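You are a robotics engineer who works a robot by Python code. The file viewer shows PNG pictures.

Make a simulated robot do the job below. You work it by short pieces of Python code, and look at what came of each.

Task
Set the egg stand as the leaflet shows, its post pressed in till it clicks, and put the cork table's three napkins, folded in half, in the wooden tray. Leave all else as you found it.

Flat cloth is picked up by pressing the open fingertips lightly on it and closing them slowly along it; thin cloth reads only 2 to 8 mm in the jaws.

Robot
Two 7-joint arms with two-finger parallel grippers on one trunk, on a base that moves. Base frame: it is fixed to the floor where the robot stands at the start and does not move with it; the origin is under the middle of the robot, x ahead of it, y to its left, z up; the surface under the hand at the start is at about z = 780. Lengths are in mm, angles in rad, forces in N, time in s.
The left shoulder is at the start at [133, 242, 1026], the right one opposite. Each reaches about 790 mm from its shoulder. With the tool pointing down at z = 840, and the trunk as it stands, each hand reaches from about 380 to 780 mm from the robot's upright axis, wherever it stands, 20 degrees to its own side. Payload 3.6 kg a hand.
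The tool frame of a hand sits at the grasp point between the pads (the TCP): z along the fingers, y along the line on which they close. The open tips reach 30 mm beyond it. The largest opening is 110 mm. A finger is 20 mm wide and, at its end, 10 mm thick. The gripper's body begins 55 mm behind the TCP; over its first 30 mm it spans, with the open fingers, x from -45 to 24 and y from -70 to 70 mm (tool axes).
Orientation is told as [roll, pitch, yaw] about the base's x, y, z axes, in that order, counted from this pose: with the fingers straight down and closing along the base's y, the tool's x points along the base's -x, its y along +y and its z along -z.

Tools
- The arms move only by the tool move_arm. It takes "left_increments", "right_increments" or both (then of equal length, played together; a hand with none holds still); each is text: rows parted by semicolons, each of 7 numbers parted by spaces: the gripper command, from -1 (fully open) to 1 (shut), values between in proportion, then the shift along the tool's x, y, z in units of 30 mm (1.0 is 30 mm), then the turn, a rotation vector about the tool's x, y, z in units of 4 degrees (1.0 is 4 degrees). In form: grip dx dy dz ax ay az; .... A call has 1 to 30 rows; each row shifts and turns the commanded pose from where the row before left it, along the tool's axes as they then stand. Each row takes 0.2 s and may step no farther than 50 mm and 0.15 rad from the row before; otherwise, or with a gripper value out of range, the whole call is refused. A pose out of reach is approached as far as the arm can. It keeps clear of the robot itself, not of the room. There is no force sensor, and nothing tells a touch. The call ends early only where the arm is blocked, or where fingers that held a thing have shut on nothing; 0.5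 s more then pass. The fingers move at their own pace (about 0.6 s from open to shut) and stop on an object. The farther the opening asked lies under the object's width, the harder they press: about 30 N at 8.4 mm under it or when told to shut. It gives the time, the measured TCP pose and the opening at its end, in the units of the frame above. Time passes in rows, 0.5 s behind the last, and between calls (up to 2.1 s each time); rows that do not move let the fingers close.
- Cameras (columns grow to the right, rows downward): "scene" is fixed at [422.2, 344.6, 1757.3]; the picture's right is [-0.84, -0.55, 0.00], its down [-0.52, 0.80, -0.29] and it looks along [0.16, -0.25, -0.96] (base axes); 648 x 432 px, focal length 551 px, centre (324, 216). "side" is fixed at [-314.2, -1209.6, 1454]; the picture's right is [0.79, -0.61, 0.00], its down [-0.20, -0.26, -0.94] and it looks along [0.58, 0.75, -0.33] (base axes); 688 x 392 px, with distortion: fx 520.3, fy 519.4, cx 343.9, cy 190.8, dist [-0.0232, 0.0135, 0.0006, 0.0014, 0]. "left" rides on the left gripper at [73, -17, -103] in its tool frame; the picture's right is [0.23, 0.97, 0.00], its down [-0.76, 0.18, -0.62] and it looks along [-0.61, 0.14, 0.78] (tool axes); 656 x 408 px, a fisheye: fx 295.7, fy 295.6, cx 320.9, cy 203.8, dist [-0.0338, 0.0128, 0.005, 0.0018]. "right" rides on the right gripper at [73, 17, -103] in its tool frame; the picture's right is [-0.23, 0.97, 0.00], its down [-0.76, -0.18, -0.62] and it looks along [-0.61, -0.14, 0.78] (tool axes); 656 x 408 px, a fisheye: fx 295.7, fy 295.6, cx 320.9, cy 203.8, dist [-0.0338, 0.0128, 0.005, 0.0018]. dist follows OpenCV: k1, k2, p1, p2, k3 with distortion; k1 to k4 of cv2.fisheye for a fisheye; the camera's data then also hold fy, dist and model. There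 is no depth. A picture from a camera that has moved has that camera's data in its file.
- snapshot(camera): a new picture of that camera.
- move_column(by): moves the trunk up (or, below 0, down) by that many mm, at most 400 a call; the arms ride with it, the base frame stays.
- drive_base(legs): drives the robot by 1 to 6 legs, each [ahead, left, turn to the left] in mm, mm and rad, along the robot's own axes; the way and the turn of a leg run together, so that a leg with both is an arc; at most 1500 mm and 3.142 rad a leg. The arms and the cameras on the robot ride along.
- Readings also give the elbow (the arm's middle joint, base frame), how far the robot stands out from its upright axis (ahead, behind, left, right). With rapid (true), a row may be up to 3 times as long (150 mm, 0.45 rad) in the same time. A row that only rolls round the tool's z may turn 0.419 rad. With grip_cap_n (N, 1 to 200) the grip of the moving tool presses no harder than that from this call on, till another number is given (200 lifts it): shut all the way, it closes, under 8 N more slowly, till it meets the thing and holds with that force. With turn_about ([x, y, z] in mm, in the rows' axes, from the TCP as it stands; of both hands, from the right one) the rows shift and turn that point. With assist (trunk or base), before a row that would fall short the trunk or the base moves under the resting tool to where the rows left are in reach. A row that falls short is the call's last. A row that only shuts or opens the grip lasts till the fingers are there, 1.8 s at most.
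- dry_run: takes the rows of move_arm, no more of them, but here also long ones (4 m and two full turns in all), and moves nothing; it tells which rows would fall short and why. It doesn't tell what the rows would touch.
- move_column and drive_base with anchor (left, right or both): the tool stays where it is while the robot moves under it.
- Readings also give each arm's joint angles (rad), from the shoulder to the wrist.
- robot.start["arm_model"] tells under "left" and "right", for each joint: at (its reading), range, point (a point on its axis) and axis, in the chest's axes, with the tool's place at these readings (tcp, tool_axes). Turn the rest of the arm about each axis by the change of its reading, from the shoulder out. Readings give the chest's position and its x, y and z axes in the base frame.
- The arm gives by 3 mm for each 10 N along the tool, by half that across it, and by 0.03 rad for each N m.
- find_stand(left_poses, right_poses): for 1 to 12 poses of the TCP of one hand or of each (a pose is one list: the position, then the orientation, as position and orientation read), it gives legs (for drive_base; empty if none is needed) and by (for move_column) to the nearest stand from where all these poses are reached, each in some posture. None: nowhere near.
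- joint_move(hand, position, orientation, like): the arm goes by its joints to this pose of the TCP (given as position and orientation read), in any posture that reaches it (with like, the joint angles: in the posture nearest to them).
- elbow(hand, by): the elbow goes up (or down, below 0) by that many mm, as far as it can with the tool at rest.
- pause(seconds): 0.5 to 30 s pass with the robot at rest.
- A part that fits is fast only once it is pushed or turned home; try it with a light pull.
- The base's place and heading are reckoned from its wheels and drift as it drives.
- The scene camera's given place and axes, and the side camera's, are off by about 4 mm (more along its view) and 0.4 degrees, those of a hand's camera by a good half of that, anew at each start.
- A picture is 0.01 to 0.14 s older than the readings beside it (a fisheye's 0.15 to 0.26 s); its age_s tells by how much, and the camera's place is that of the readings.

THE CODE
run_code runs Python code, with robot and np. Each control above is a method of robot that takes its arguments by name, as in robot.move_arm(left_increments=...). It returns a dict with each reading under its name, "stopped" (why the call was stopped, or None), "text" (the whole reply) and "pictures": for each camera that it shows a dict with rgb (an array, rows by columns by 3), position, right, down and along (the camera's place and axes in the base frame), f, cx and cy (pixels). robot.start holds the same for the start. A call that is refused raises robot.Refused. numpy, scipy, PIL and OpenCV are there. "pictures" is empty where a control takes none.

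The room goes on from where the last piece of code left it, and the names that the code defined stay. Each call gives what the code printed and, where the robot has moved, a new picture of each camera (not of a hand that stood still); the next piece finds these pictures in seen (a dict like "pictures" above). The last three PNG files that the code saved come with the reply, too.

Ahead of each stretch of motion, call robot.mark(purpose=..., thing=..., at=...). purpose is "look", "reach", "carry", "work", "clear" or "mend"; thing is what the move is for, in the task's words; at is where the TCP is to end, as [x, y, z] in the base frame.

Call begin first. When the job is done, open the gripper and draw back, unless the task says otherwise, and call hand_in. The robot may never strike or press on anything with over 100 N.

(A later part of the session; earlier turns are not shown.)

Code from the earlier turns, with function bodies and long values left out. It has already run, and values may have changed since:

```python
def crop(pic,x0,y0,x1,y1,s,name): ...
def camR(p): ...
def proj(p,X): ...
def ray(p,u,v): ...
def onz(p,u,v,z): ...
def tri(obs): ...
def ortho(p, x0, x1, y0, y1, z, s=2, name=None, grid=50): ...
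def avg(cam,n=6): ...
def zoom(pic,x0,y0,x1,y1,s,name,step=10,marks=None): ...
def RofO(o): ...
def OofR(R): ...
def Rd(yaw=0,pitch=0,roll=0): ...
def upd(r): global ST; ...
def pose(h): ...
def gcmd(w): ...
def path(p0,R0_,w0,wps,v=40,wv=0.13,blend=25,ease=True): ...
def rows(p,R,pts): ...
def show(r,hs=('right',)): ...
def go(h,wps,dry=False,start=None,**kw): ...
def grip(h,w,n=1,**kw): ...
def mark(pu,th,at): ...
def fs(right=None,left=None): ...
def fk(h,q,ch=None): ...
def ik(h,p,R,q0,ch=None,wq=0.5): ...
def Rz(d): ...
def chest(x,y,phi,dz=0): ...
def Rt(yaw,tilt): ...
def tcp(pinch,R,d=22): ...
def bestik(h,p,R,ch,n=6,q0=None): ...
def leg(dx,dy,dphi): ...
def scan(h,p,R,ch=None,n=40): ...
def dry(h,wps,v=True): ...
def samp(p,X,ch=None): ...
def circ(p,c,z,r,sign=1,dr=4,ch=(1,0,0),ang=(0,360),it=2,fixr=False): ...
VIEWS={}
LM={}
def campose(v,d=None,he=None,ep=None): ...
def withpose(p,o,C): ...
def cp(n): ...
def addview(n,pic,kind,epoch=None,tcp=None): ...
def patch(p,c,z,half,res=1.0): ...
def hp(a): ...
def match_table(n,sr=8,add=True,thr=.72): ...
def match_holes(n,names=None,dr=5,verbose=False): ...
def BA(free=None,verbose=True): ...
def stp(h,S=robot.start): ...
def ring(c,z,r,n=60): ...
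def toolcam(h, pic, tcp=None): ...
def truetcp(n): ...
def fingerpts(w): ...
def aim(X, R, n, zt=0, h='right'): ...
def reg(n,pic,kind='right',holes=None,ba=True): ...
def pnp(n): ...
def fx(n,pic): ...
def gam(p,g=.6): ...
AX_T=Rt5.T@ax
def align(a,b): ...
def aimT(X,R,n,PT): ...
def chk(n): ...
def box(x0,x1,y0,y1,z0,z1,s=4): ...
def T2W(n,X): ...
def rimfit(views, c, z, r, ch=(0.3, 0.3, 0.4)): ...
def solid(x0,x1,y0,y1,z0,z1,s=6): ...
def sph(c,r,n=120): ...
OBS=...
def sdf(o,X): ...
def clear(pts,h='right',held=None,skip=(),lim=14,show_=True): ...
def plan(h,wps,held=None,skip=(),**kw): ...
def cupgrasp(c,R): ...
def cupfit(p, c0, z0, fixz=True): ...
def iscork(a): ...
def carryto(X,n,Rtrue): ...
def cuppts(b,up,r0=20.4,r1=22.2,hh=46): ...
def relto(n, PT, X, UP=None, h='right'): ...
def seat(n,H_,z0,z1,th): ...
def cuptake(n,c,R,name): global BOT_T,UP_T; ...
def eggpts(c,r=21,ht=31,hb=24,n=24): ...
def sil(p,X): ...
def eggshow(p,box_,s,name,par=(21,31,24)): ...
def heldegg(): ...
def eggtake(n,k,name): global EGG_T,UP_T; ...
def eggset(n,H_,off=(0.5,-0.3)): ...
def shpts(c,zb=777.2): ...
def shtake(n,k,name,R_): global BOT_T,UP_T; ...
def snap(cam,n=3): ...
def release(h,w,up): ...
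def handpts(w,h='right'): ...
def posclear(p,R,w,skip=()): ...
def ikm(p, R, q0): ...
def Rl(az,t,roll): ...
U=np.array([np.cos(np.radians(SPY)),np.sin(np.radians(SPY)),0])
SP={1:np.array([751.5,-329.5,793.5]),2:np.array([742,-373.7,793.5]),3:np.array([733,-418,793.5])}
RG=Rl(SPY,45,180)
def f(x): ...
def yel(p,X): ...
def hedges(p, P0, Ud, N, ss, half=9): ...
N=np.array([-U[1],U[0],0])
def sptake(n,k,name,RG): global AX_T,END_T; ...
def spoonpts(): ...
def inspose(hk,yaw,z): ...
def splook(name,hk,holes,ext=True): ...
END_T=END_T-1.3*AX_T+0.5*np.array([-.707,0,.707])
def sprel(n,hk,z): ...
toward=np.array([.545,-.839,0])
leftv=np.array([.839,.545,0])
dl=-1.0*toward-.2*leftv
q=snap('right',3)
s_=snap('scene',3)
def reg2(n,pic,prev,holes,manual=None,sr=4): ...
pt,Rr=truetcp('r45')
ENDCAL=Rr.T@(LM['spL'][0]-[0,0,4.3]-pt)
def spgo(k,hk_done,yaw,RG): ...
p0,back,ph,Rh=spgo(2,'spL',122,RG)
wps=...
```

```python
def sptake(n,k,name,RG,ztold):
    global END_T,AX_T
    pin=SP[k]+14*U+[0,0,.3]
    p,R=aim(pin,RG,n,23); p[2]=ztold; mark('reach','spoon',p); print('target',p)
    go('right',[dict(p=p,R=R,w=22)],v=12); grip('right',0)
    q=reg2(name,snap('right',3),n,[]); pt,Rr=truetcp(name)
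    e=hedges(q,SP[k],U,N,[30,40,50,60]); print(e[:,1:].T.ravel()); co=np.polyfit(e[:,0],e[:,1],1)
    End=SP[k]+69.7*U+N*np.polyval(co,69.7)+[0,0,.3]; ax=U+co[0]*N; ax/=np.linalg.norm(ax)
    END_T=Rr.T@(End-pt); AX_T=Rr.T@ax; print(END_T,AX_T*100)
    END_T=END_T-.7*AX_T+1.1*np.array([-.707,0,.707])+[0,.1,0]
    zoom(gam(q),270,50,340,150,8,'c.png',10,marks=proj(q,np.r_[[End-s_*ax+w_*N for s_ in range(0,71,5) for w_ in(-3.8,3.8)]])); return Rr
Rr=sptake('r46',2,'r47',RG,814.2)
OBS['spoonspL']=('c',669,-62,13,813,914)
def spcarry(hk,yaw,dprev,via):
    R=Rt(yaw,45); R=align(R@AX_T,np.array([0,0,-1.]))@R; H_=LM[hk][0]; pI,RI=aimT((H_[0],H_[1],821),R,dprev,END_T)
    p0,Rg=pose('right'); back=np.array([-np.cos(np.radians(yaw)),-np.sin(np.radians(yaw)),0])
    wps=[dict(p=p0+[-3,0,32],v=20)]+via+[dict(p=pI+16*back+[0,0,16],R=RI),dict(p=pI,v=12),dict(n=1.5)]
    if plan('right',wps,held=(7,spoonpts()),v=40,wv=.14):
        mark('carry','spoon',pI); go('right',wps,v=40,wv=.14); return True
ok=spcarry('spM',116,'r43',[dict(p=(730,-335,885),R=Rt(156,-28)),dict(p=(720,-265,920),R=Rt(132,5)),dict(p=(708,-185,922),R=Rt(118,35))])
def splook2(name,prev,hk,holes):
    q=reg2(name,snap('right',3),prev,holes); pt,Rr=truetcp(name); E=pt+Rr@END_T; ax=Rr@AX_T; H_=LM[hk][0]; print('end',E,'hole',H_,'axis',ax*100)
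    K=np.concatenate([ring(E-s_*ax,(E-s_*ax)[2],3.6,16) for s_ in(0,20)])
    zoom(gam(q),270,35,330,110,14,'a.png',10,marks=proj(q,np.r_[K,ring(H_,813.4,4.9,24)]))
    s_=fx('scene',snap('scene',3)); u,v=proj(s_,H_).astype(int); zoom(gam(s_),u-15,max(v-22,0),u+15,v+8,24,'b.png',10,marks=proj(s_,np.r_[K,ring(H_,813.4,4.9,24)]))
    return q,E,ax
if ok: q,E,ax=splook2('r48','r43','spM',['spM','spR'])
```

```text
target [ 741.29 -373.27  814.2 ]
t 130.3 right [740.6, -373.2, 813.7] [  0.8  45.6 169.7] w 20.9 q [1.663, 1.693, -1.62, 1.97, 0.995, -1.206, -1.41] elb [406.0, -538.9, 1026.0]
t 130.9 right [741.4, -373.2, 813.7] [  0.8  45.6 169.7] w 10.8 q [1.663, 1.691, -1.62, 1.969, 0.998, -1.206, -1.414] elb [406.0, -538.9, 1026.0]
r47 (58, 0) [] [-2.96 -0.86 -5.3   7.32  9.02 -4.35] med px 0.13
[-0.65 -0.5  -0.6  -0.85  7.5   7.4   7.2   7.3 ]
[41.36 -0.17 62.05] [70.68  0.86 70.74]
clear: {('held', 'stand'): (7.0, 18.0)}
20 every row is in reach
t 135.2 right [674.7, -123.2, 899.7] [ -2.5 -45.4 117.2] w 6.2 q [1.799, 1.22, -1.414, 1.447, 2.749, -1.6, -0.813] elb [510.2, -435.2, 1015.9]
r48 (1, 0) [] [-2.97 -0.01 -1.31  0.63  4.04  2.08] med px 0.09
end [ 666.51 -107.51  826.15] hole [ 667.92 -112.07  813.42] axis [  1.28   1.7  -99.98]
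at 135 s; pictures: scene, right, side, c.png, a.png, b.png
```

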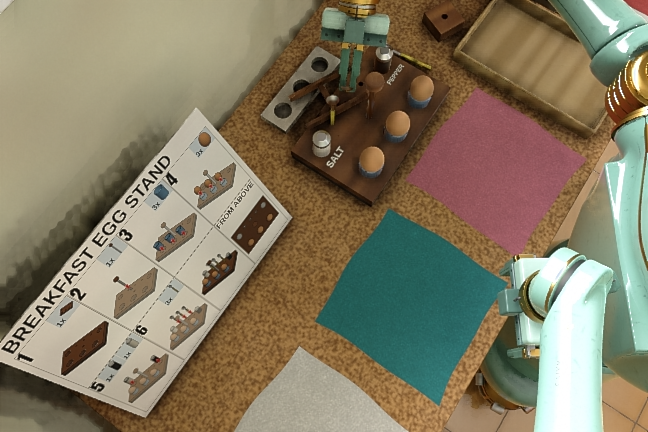

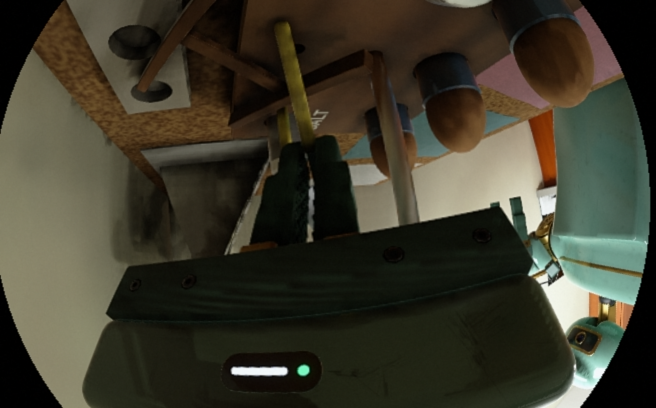

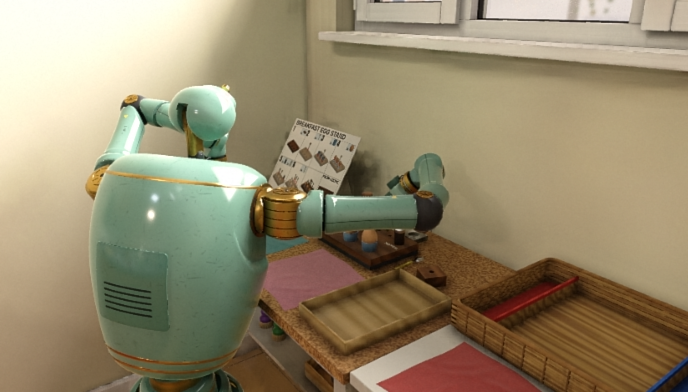

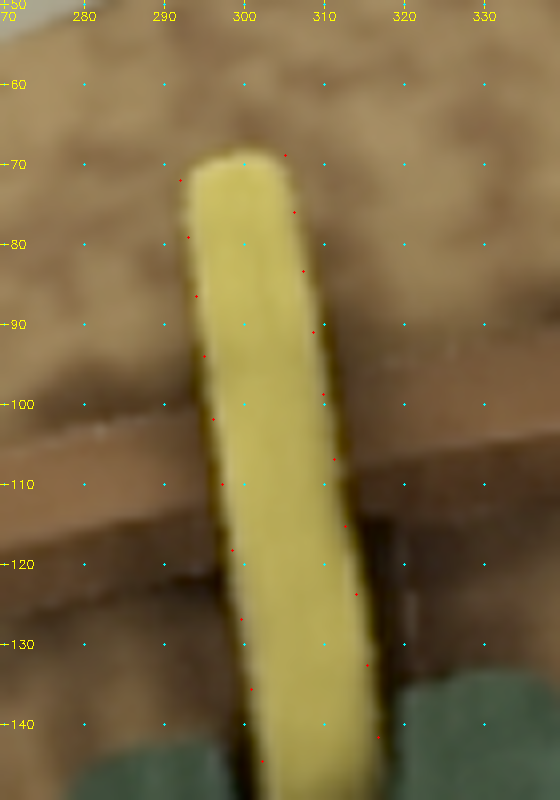

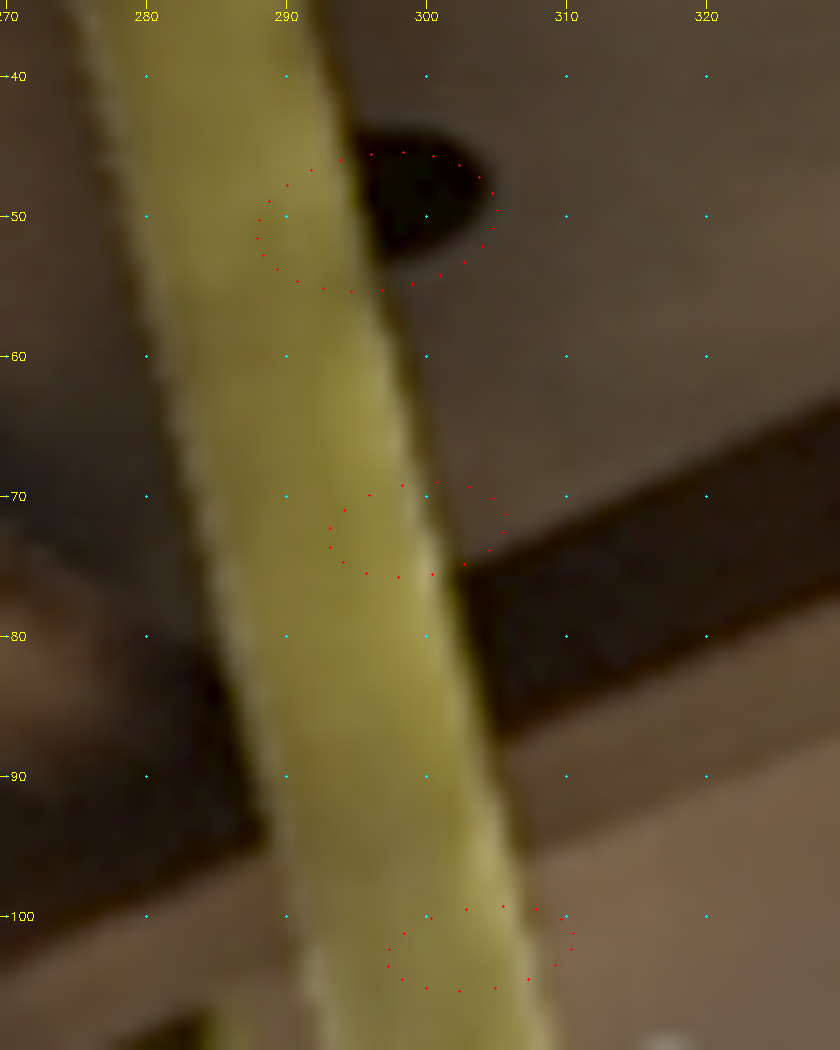

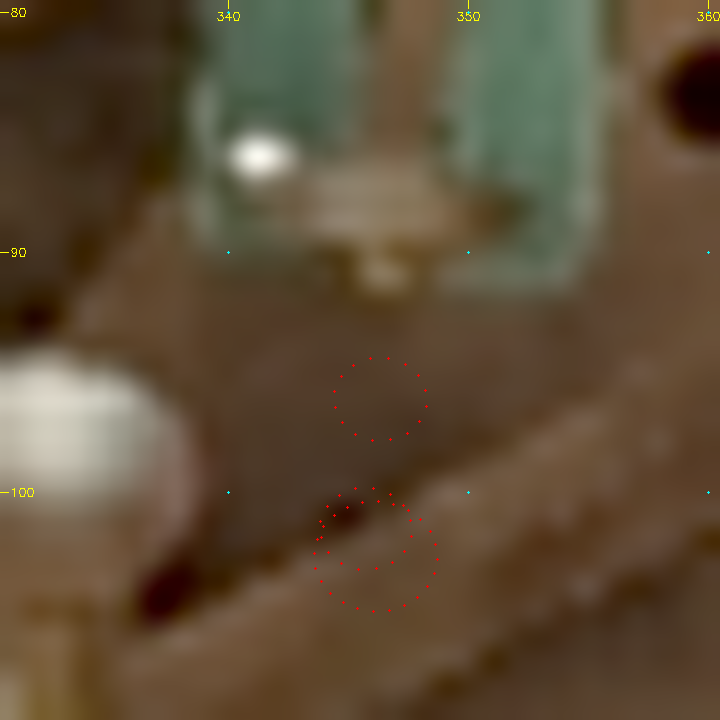

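```python
M1={c:snap(c,4) for c in ['scene','side','right','left']}
s_=fx('scene',M1['scene'])
zoom(gam(s_,.75),255,0,465,180,7,'a.png',10)
zoom(gam(M1['right']),60,0,480,200,3.5,'b.png',20)
zoom(gam(fx('side',M1['side']),.7),330,170,500,300,8,'c.png',10)
```

```text
at 135 s; pictures: a.png, b.png, c.png
```

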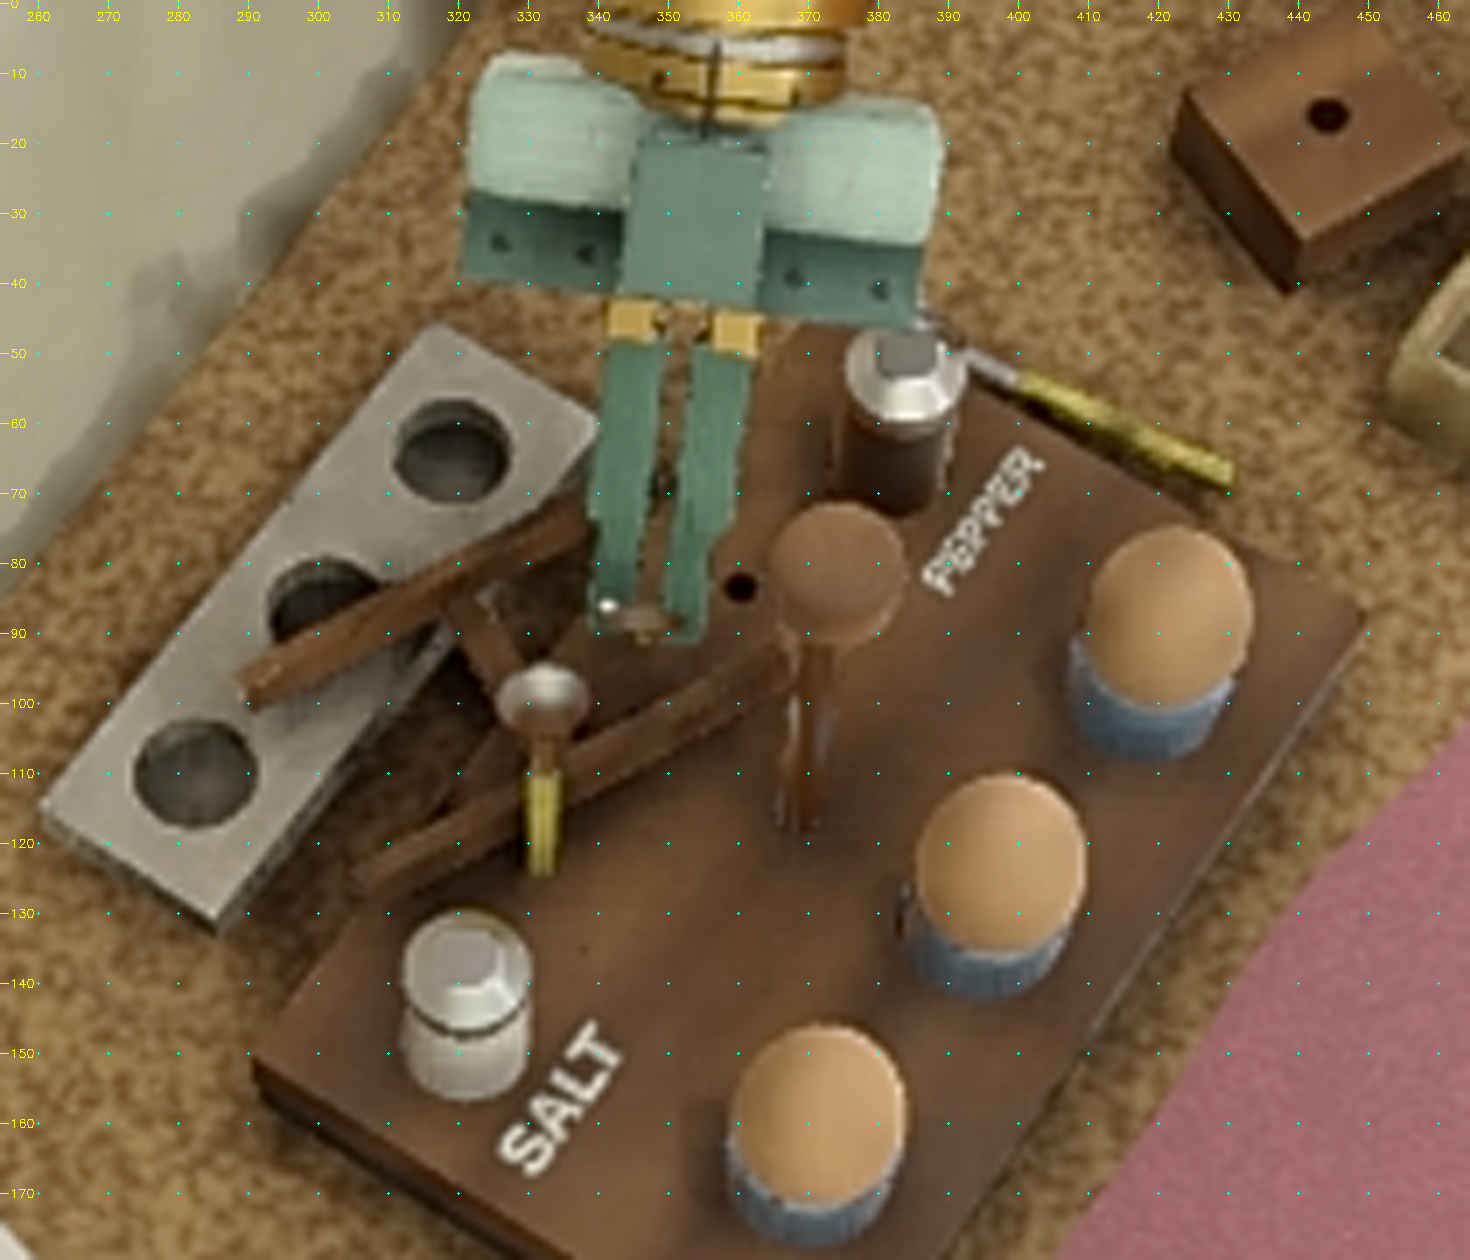

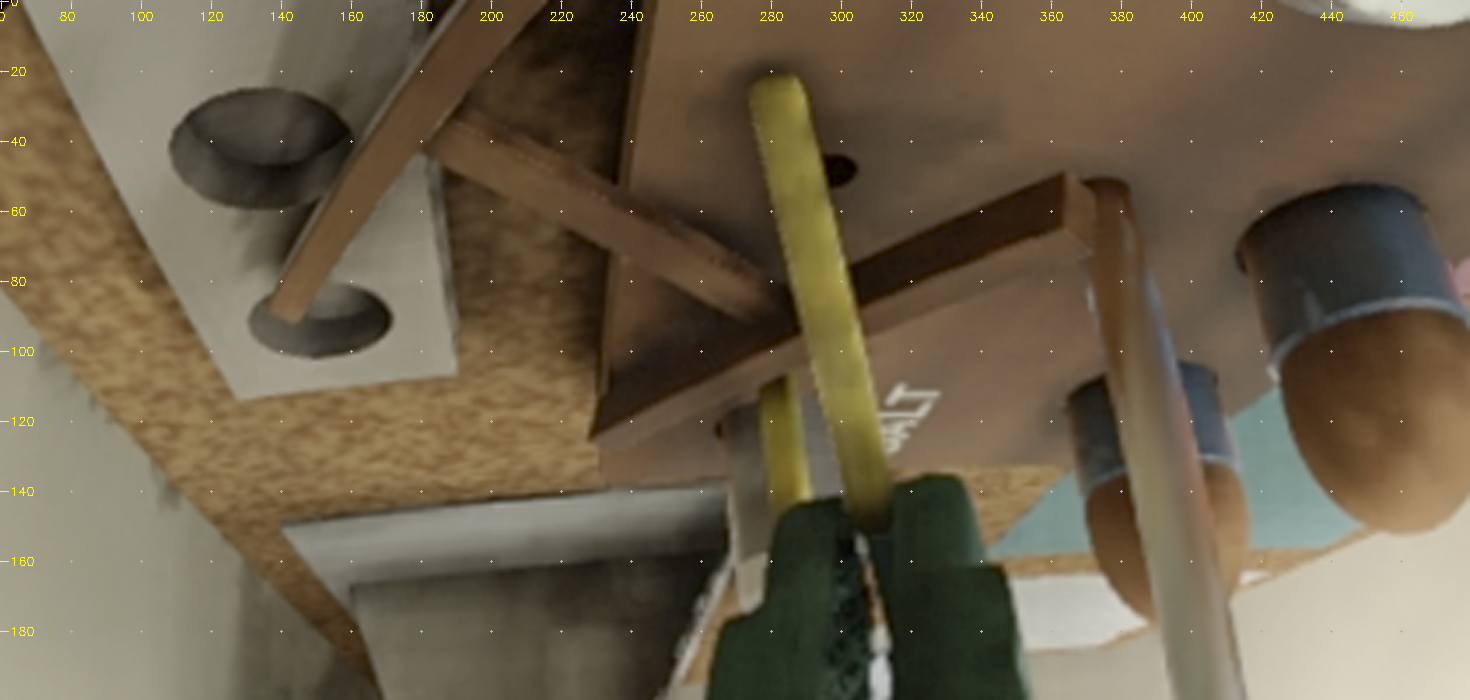

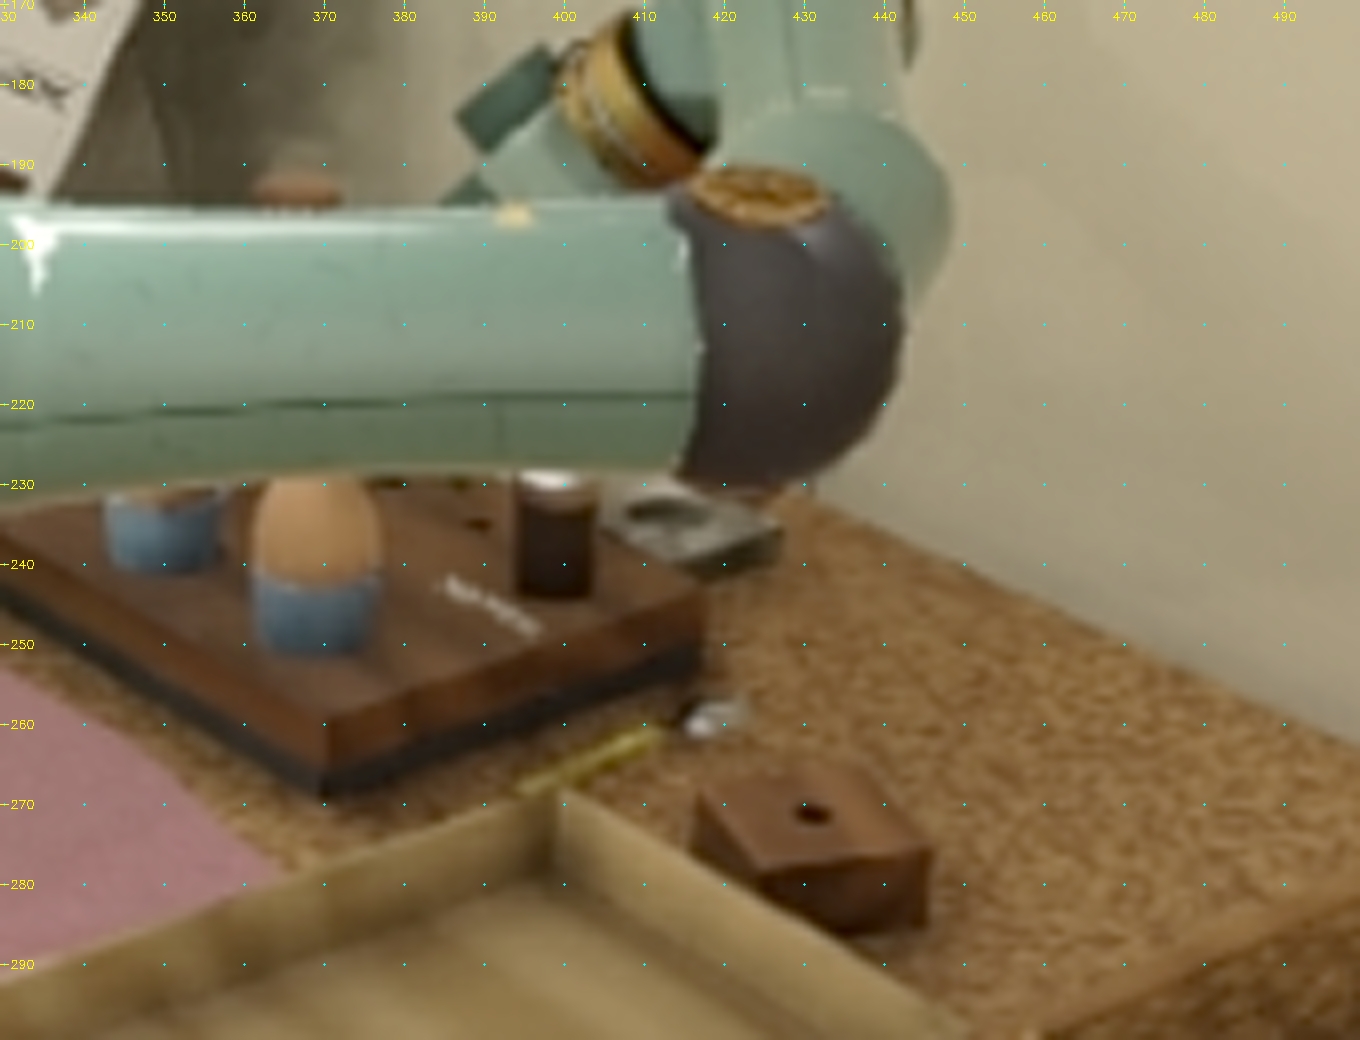

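```python
TC=toolcam('right',M1['right'])
def onplaneT(u,v,y=-1.0):
    d=ray(TC,u,v); o=TC['position']; return o+d*(y-o[1])/d[1]
pt,Rr=pose('right'); pt=pt+[-1.9,-.7,1]
SCn=fx('scene',M1['scene']); SDn=fx('side',M1['side'])
r48=reg2('r48',M1['right'],'r45',[],{'spM':(295.5,48.8)})
print('end by plane',onplaneT(281.7,22.5),onplaneT(293,80),onplaneT(306.5,140))
print('end on stand',onz(r48,281.7,24,815)); pt,Rr=truetcp('r48'); print(Rr.T@(onz(r48,281.7,24,815)-pt))
for k,v in {'railA_R':[(SCn,367,94),(r48,368,62)],'railA_L':[(SCn,306,125.5),(r48,229,125)],'railB_L':[(SCn,289.5,99),(r48,140,90)],
 'h3end':[(SCn,430,67.5),(SDn,394,268.3)],'h3start':[(SCn,400.5,54.5),(SDn,412,261.3)]}.items(): print(k,*tri(v))
print(onz(SDn,419,259.3,783))
ortho(SCn,540,830,-330,20,815,4,'a.png',grid=20)
ortho(cp('r41'),690,850,-470,-290,790,6,'b.png',grid=10)
ortho(cp('r33'),680,850,-470,-290,790,6,'c.png',grid=10);
```

```text
r48 (1, 0) [] [-3.09  0.24 -0.04 -1.94  8.15 -1.  ] med px 0.12
end by plane [71.3  -1.   53.73] [42.14 -1.   36.96] [13.39 -1.   26.41]
end on stand [ 680.09 -135.    815.  ]
[70.58 -0.58 49.01]
railA_R [ 638.54 -136.53  838.03] [0.2, 0.2]
railA_L [704.38 -26.64 822.41] [1.1, 1.1]
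railB_L [768.93 -64.48 803.85] [1.9, 1.9]
h3end [ 575.12 -284.83  782.87] [1.2, 1.2]
h3start [ 643.36 -282.14  780.6 ] [1.6, 1.6]
[ 666.76 -288.36  783.  ]
at 135 s; pictures: a.png, b.png, c.png
```

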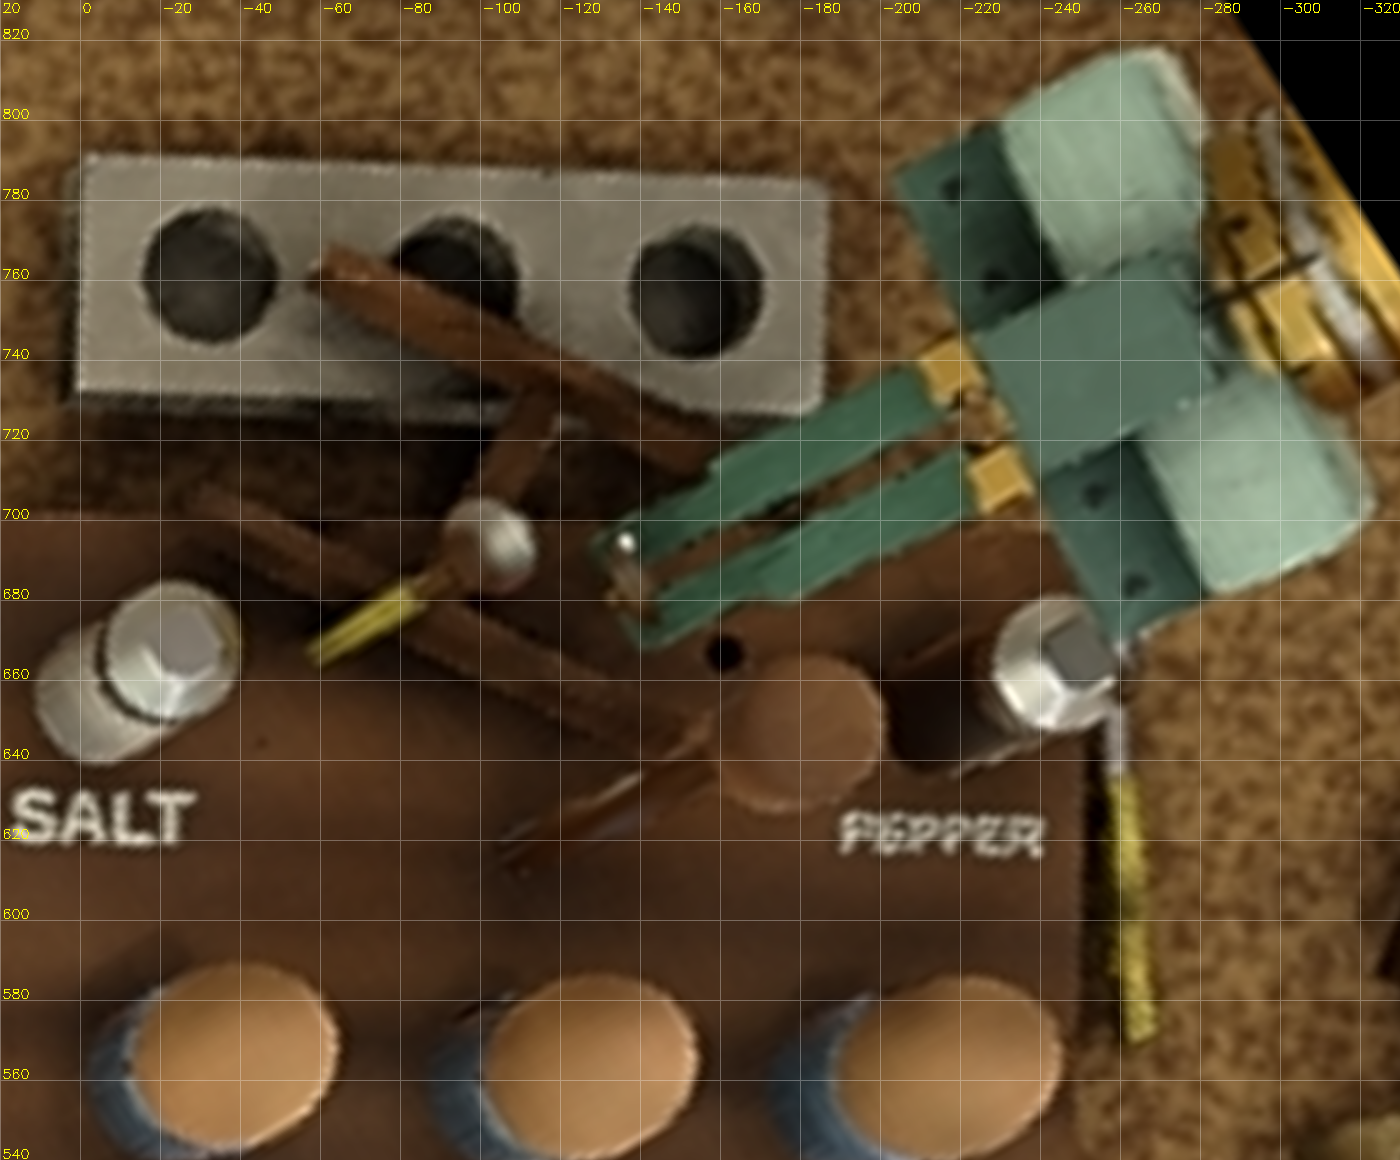

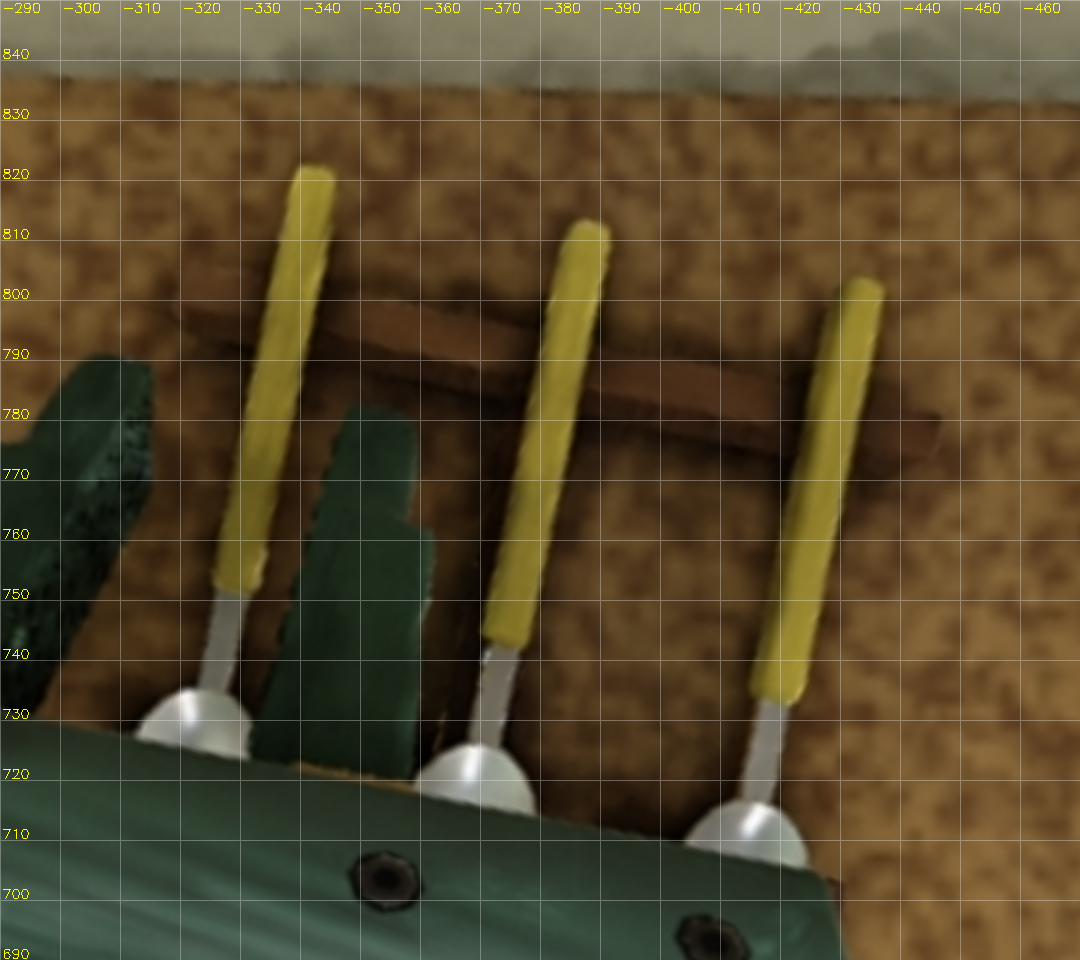

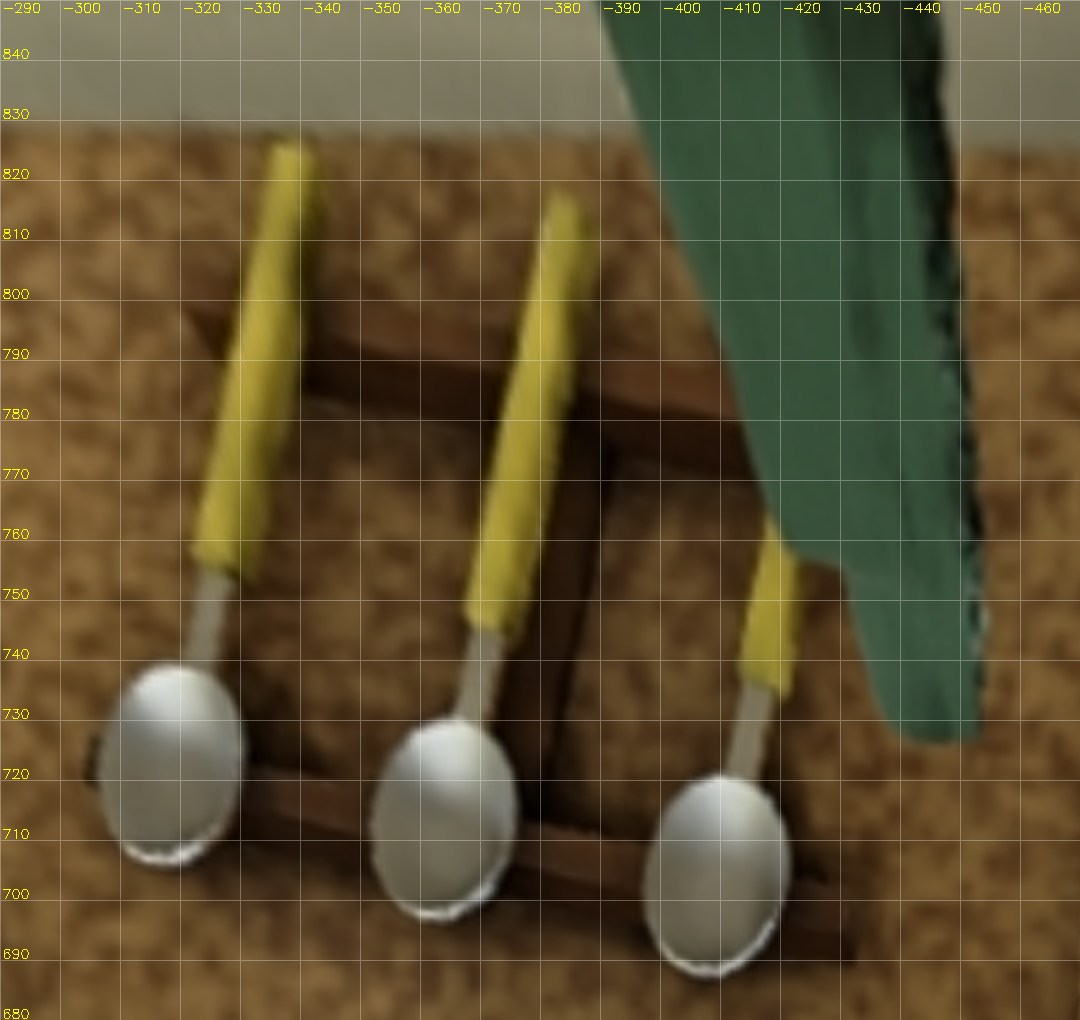

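```python
END_T=np.array([71,-1,50.]); AX_T=np.array([69,0,27.]); AX_T/=np.linalg.norm(AX_T)
OBS['rackfallen']=('b',635,772,-178,-25,795,838)
RL=Rl(-5,18,180); print(RL@AX_T*100)
pinL=np.array([728,-495,789.5]); pL,RLc=aim(pinL,RL,'r47',23); pL[2]+=2; print(pL)
p0,Rg=pose('right'); back=np.array([.45,-.89,0])
wps=[dict(p=p0+[0,0,32],v=16),dict(p=(706,-195,935),R=Rt(120,34)),dict(p=(715,-300,915),R=Rt(142,8)),dict(p=(718,-440,870),R=Rt(168,-14)),dict(p=pL+[0,3,22],R=RLc),dict(p=pL,v=10),dict(n=1)]
OBS['spoon3']=('b',572,692,-297,-272,777,788)
if plan('right',wps,held=(7,spoonpts()),v=42,wv=.14):
    mark('mend','spoon',pL); go('right',wps,v=42,wv=.14)
    r49=reg2('r49',snap('right',3),'r47',[],sr=7); pt,Rr=truetcp('r49')
    print('pinch',pt+Rr@[2.2,-1,23.2],'low corner',pt+Rr@[-7.8,-1,30.2],'end',pt+Rr@END_T)
    zoom(gam(r49),200,0,420,240,5,'a.png',20)
    zoom(gam(fx('side',snap('side',2)),.7),450,240,530,300,14,'b.png',10)
```

```text
[99.45 -8.7  -5.88]
[ 721.65 -494.33  818.18]
clear: {('held', 'stand'): (5.4, 0.0), ('held', 'rackfallen'): (-19.2, 0.0), ('finger', 'table'): (6.4, 17.0), ('held', 'table'): (12.2, 18.0)}
19 every row is in reach
t 139.1 right [723.2, -498.3, 817.4] [  1.3  18.6 175.8] w 6.2 q [1.834, 1.782, -1.616, 1.525, 1.827, -1.395, -2.306] elb [381.1, -553.1, 1027.0]
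r49 (40, 0) [] [-1.   -0.7   1.53  5.23  8.64 -1.43] med px 0.09
pinch [ 731.53 -499.14  797.55] low corner [ 724.21 -498.71  787.79] end [ 804.99 -505.26  793.46]
at 139 s; pictures: scene, right, side, a.png, b.png
```

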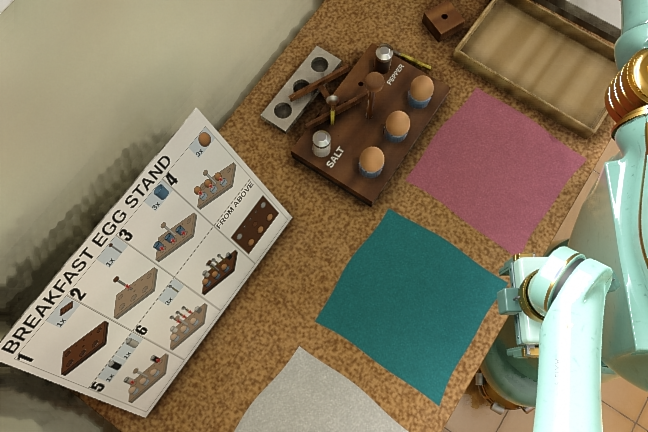

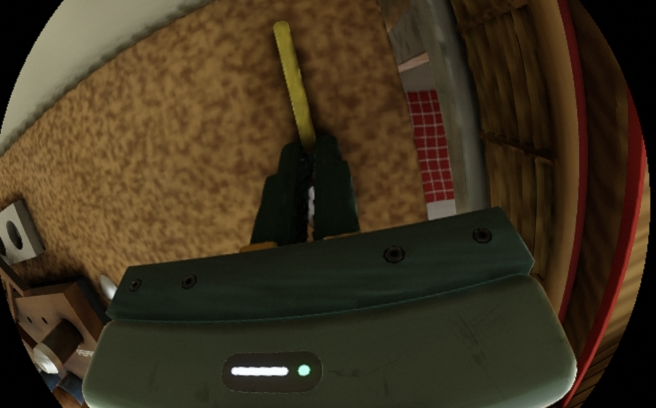

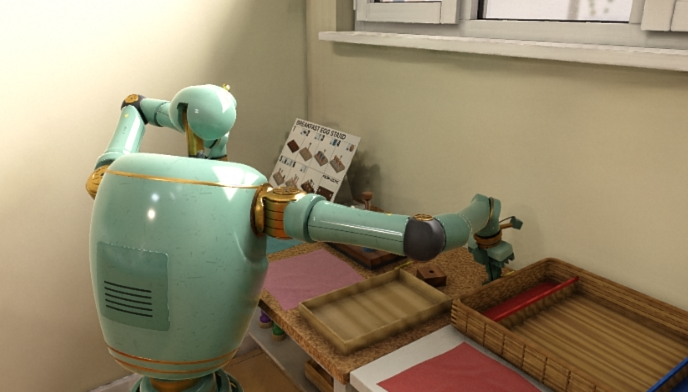

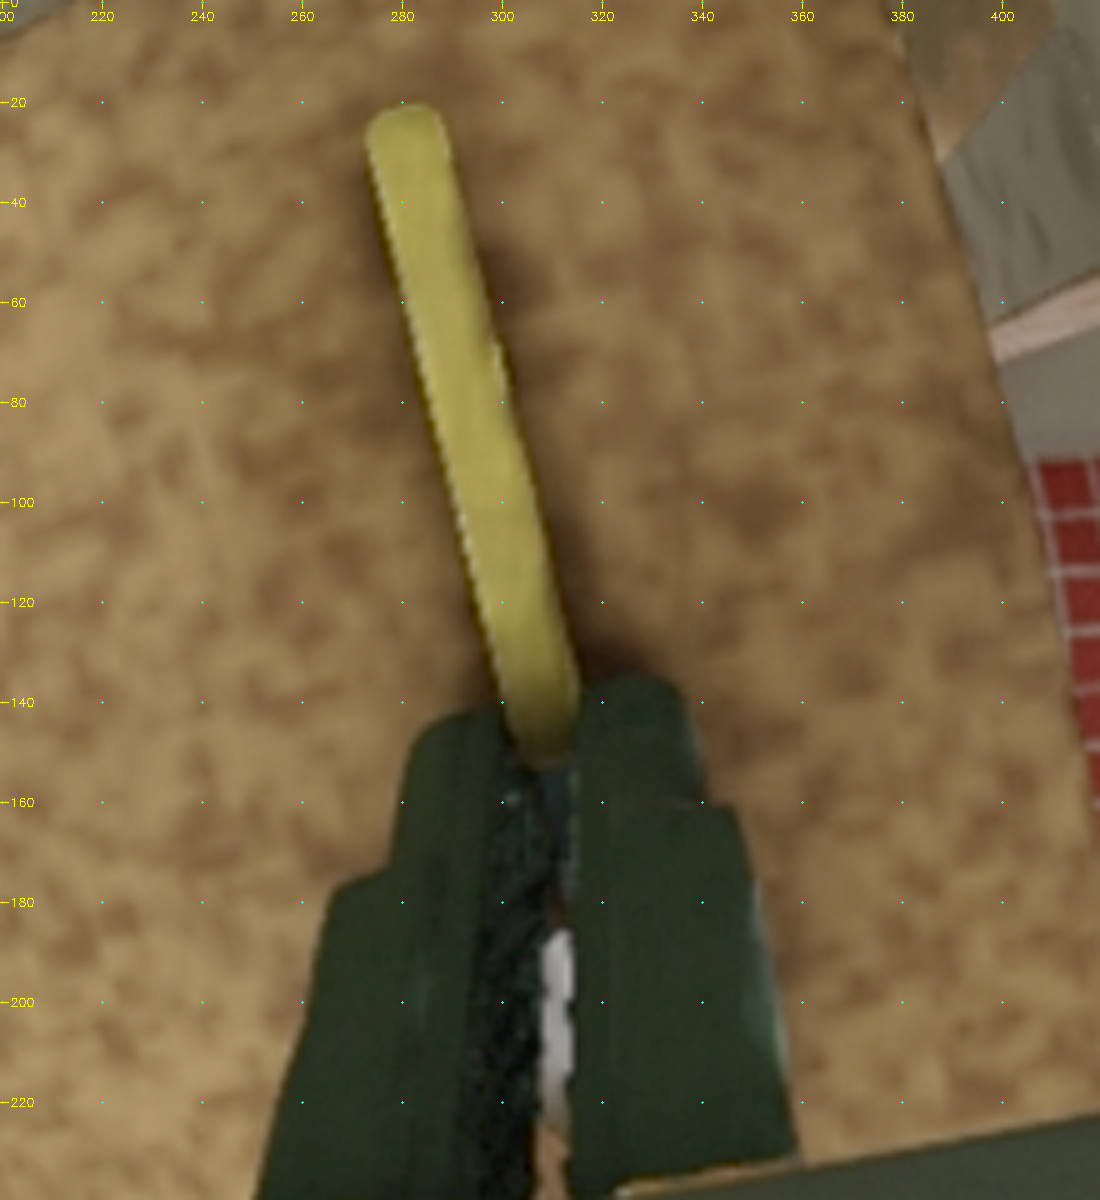

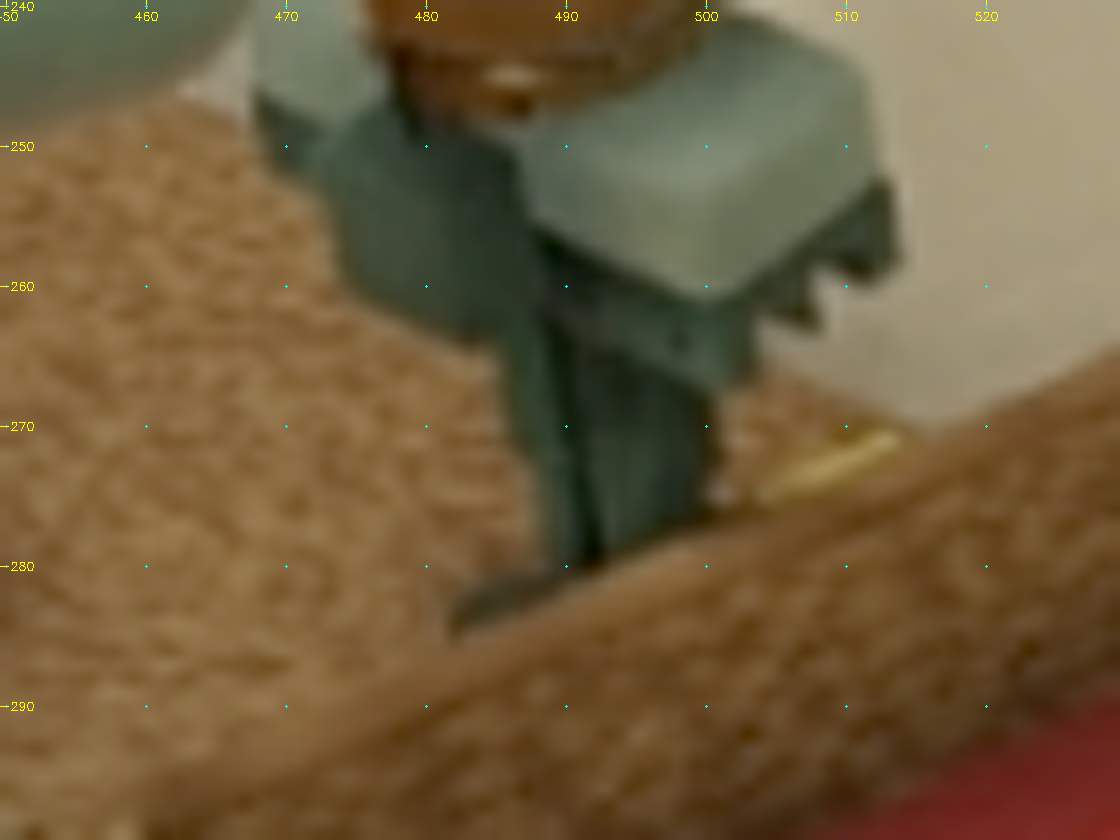

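```python
p0,Rg=pose('right'); mark('mend','spoon',p0+[0,0,-8.5]); go('right',[dict(p=p0+[0,0,-8.5])],v=4); print(p0+[0,0,-8.5])
release('right',26,0)
r50=reg2('r50',snap('right',3),'r49',[]); ortho(r50,680,830,-560,-440,781,7,'b.png',grid=10)
RK=Rt(-31,0); pk=np.array([722,-112,868.])
p0,Rg=pose('right')
wps=[dict(p=p0+[0,3,35],v=25),dict(p=(720,-420,885),R=Rl(-5,14,130)),dict(p=(725,-300,915),R=Rl(-5,8,30)),dict(p=(745,-190,905),R=Rt(-20,3)),dict(p=pk+[4,-8,14],R=RK),dict(p=pk,v=15),dict(n=1)]
ok=plan('right',wps,v=45,wv=.145)
```

```text
t 140.1 right [723.3, -498.6, 813.1] [  1.2  18.7 175.7] w 6.2 q [1.827, 1.778, -1.627, 1.518, 1.824, -1.37, -2.314] elb [382.1, -553.1, 1027.0]
[ 723.2 -498.3  808.9]
t 140.7 right [722.6, -502.2, 813.3] [  1.5  18.9 175.6] w 24.6 q [1.826, 1.782, -1.627, 1.518, 1.817, -1.368, -2.314] elb [381.1, -554.0, 1026.9]
r50 (32, 0) [] [-1.49 -1.26 -2.58  9.73  9.24 -3.63] med px 0.14
clear: {('finger', 'table'): (11.1, 0.0), ('finger', 'rackfallen'): (-3.0, 29.0)}
31 every row is in reach
at 141 s; pictures: scene, right, side, b.png
```

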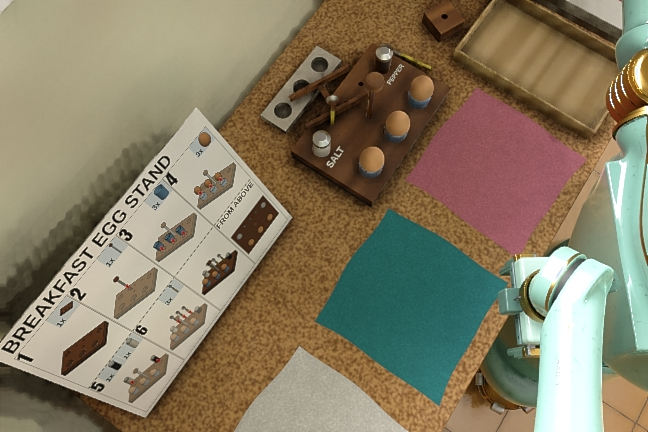

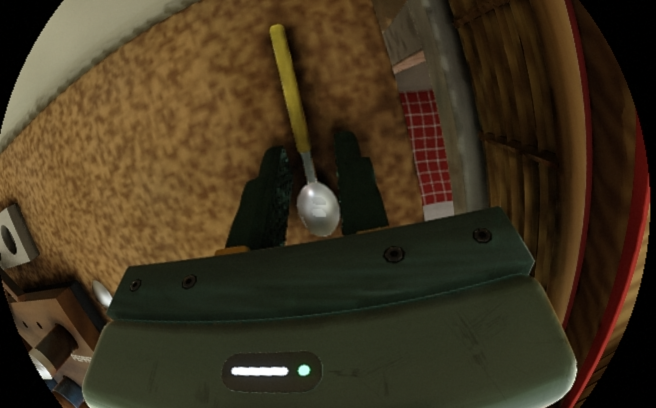

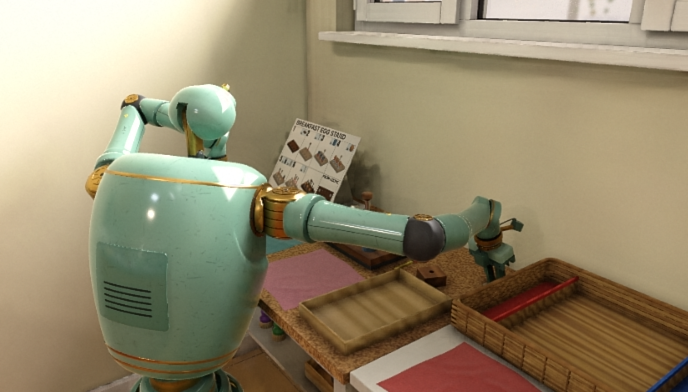

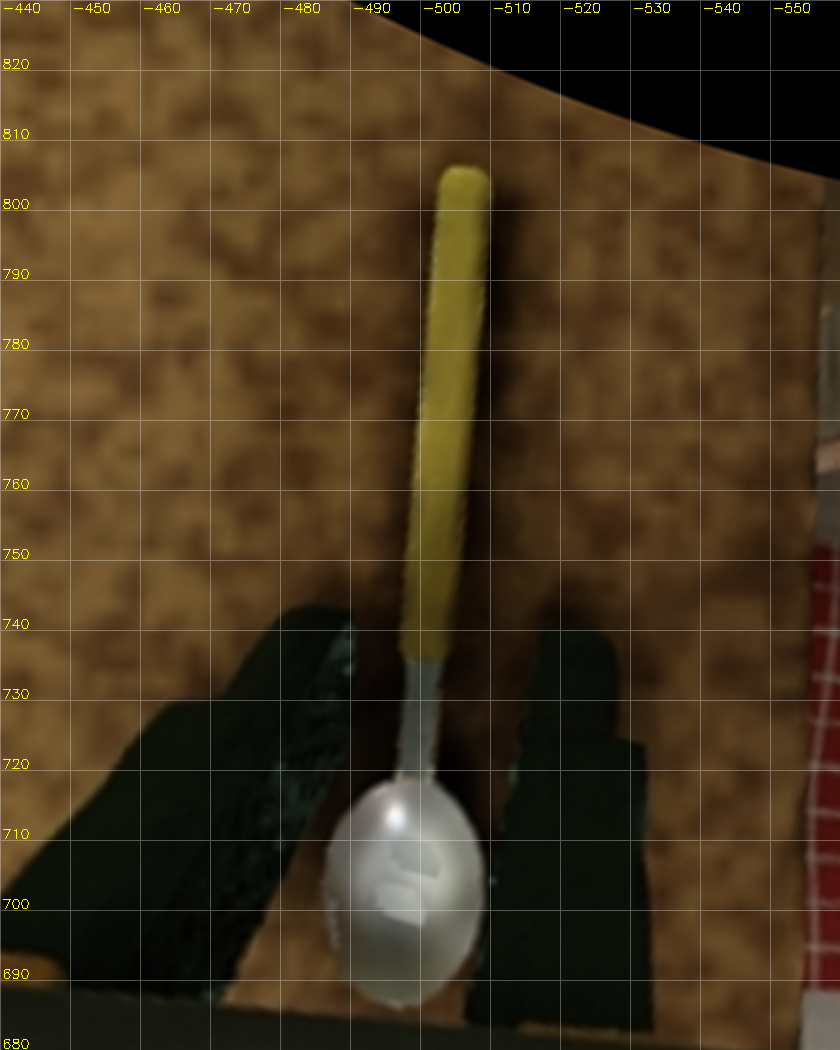

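```python
OBS['spoon2']=('b',685,808,-513,-485,777,788)
pk=np.array([724,-116,884.])
wps=[dict(p=p0+[0,3,38],v=25),dict(p=(720,-420,888),R=Rl(-5,14,130)),dict(p=(725,-300,918),R=Rl(-5,8,30)),dict(p=(745,-190,912),R=Rt(-20,3)),dict(p=pk+[4,-8,14],R=RK),dict(p=pk,v=15),dict(n=1)]
if plan('right',wps,v=45,wv=.149):
    mark('mend','spoon rest',pk); go('right',wps,v=45,wv=.149)
    r51=reg2('r51',snap('right',3),'r26',['spM','spR'],sr=7)
    zoom(gam(r51,.75),100,0,540,240,3.2,'a.png',20)
    M2={c:snap(c,3) for c in ['scene','side']}
    zoom(gam(fx('scene',seen['scene']),.75),270,40,400,150,9,'b.png',10)
```

```text
clear: {('finger', 'table'): (11.3, 0.0), ('finger', 'spoon2'): (0.7, 0.0), ('finger', 'rackfallen'): (13.0, 28.0)}
30 every row is in reach
t 147.0 right [723.5, -111.9, 881.3] [ -0.2   0.2 -30.7] w 26.0 q [1.984, 0.888, -1.569, 1.316, 2.292, -2.037, 2.229] elb [547.0, -340.1, 1046.8]
r51 (40, 0) ['spM', 'spR'] [ 2.19 -0.72 -1.13 -2.24  0.31 -0.73] med px 0.17
at 147 s; pictures: scene, right, side, a.png, b.png
```

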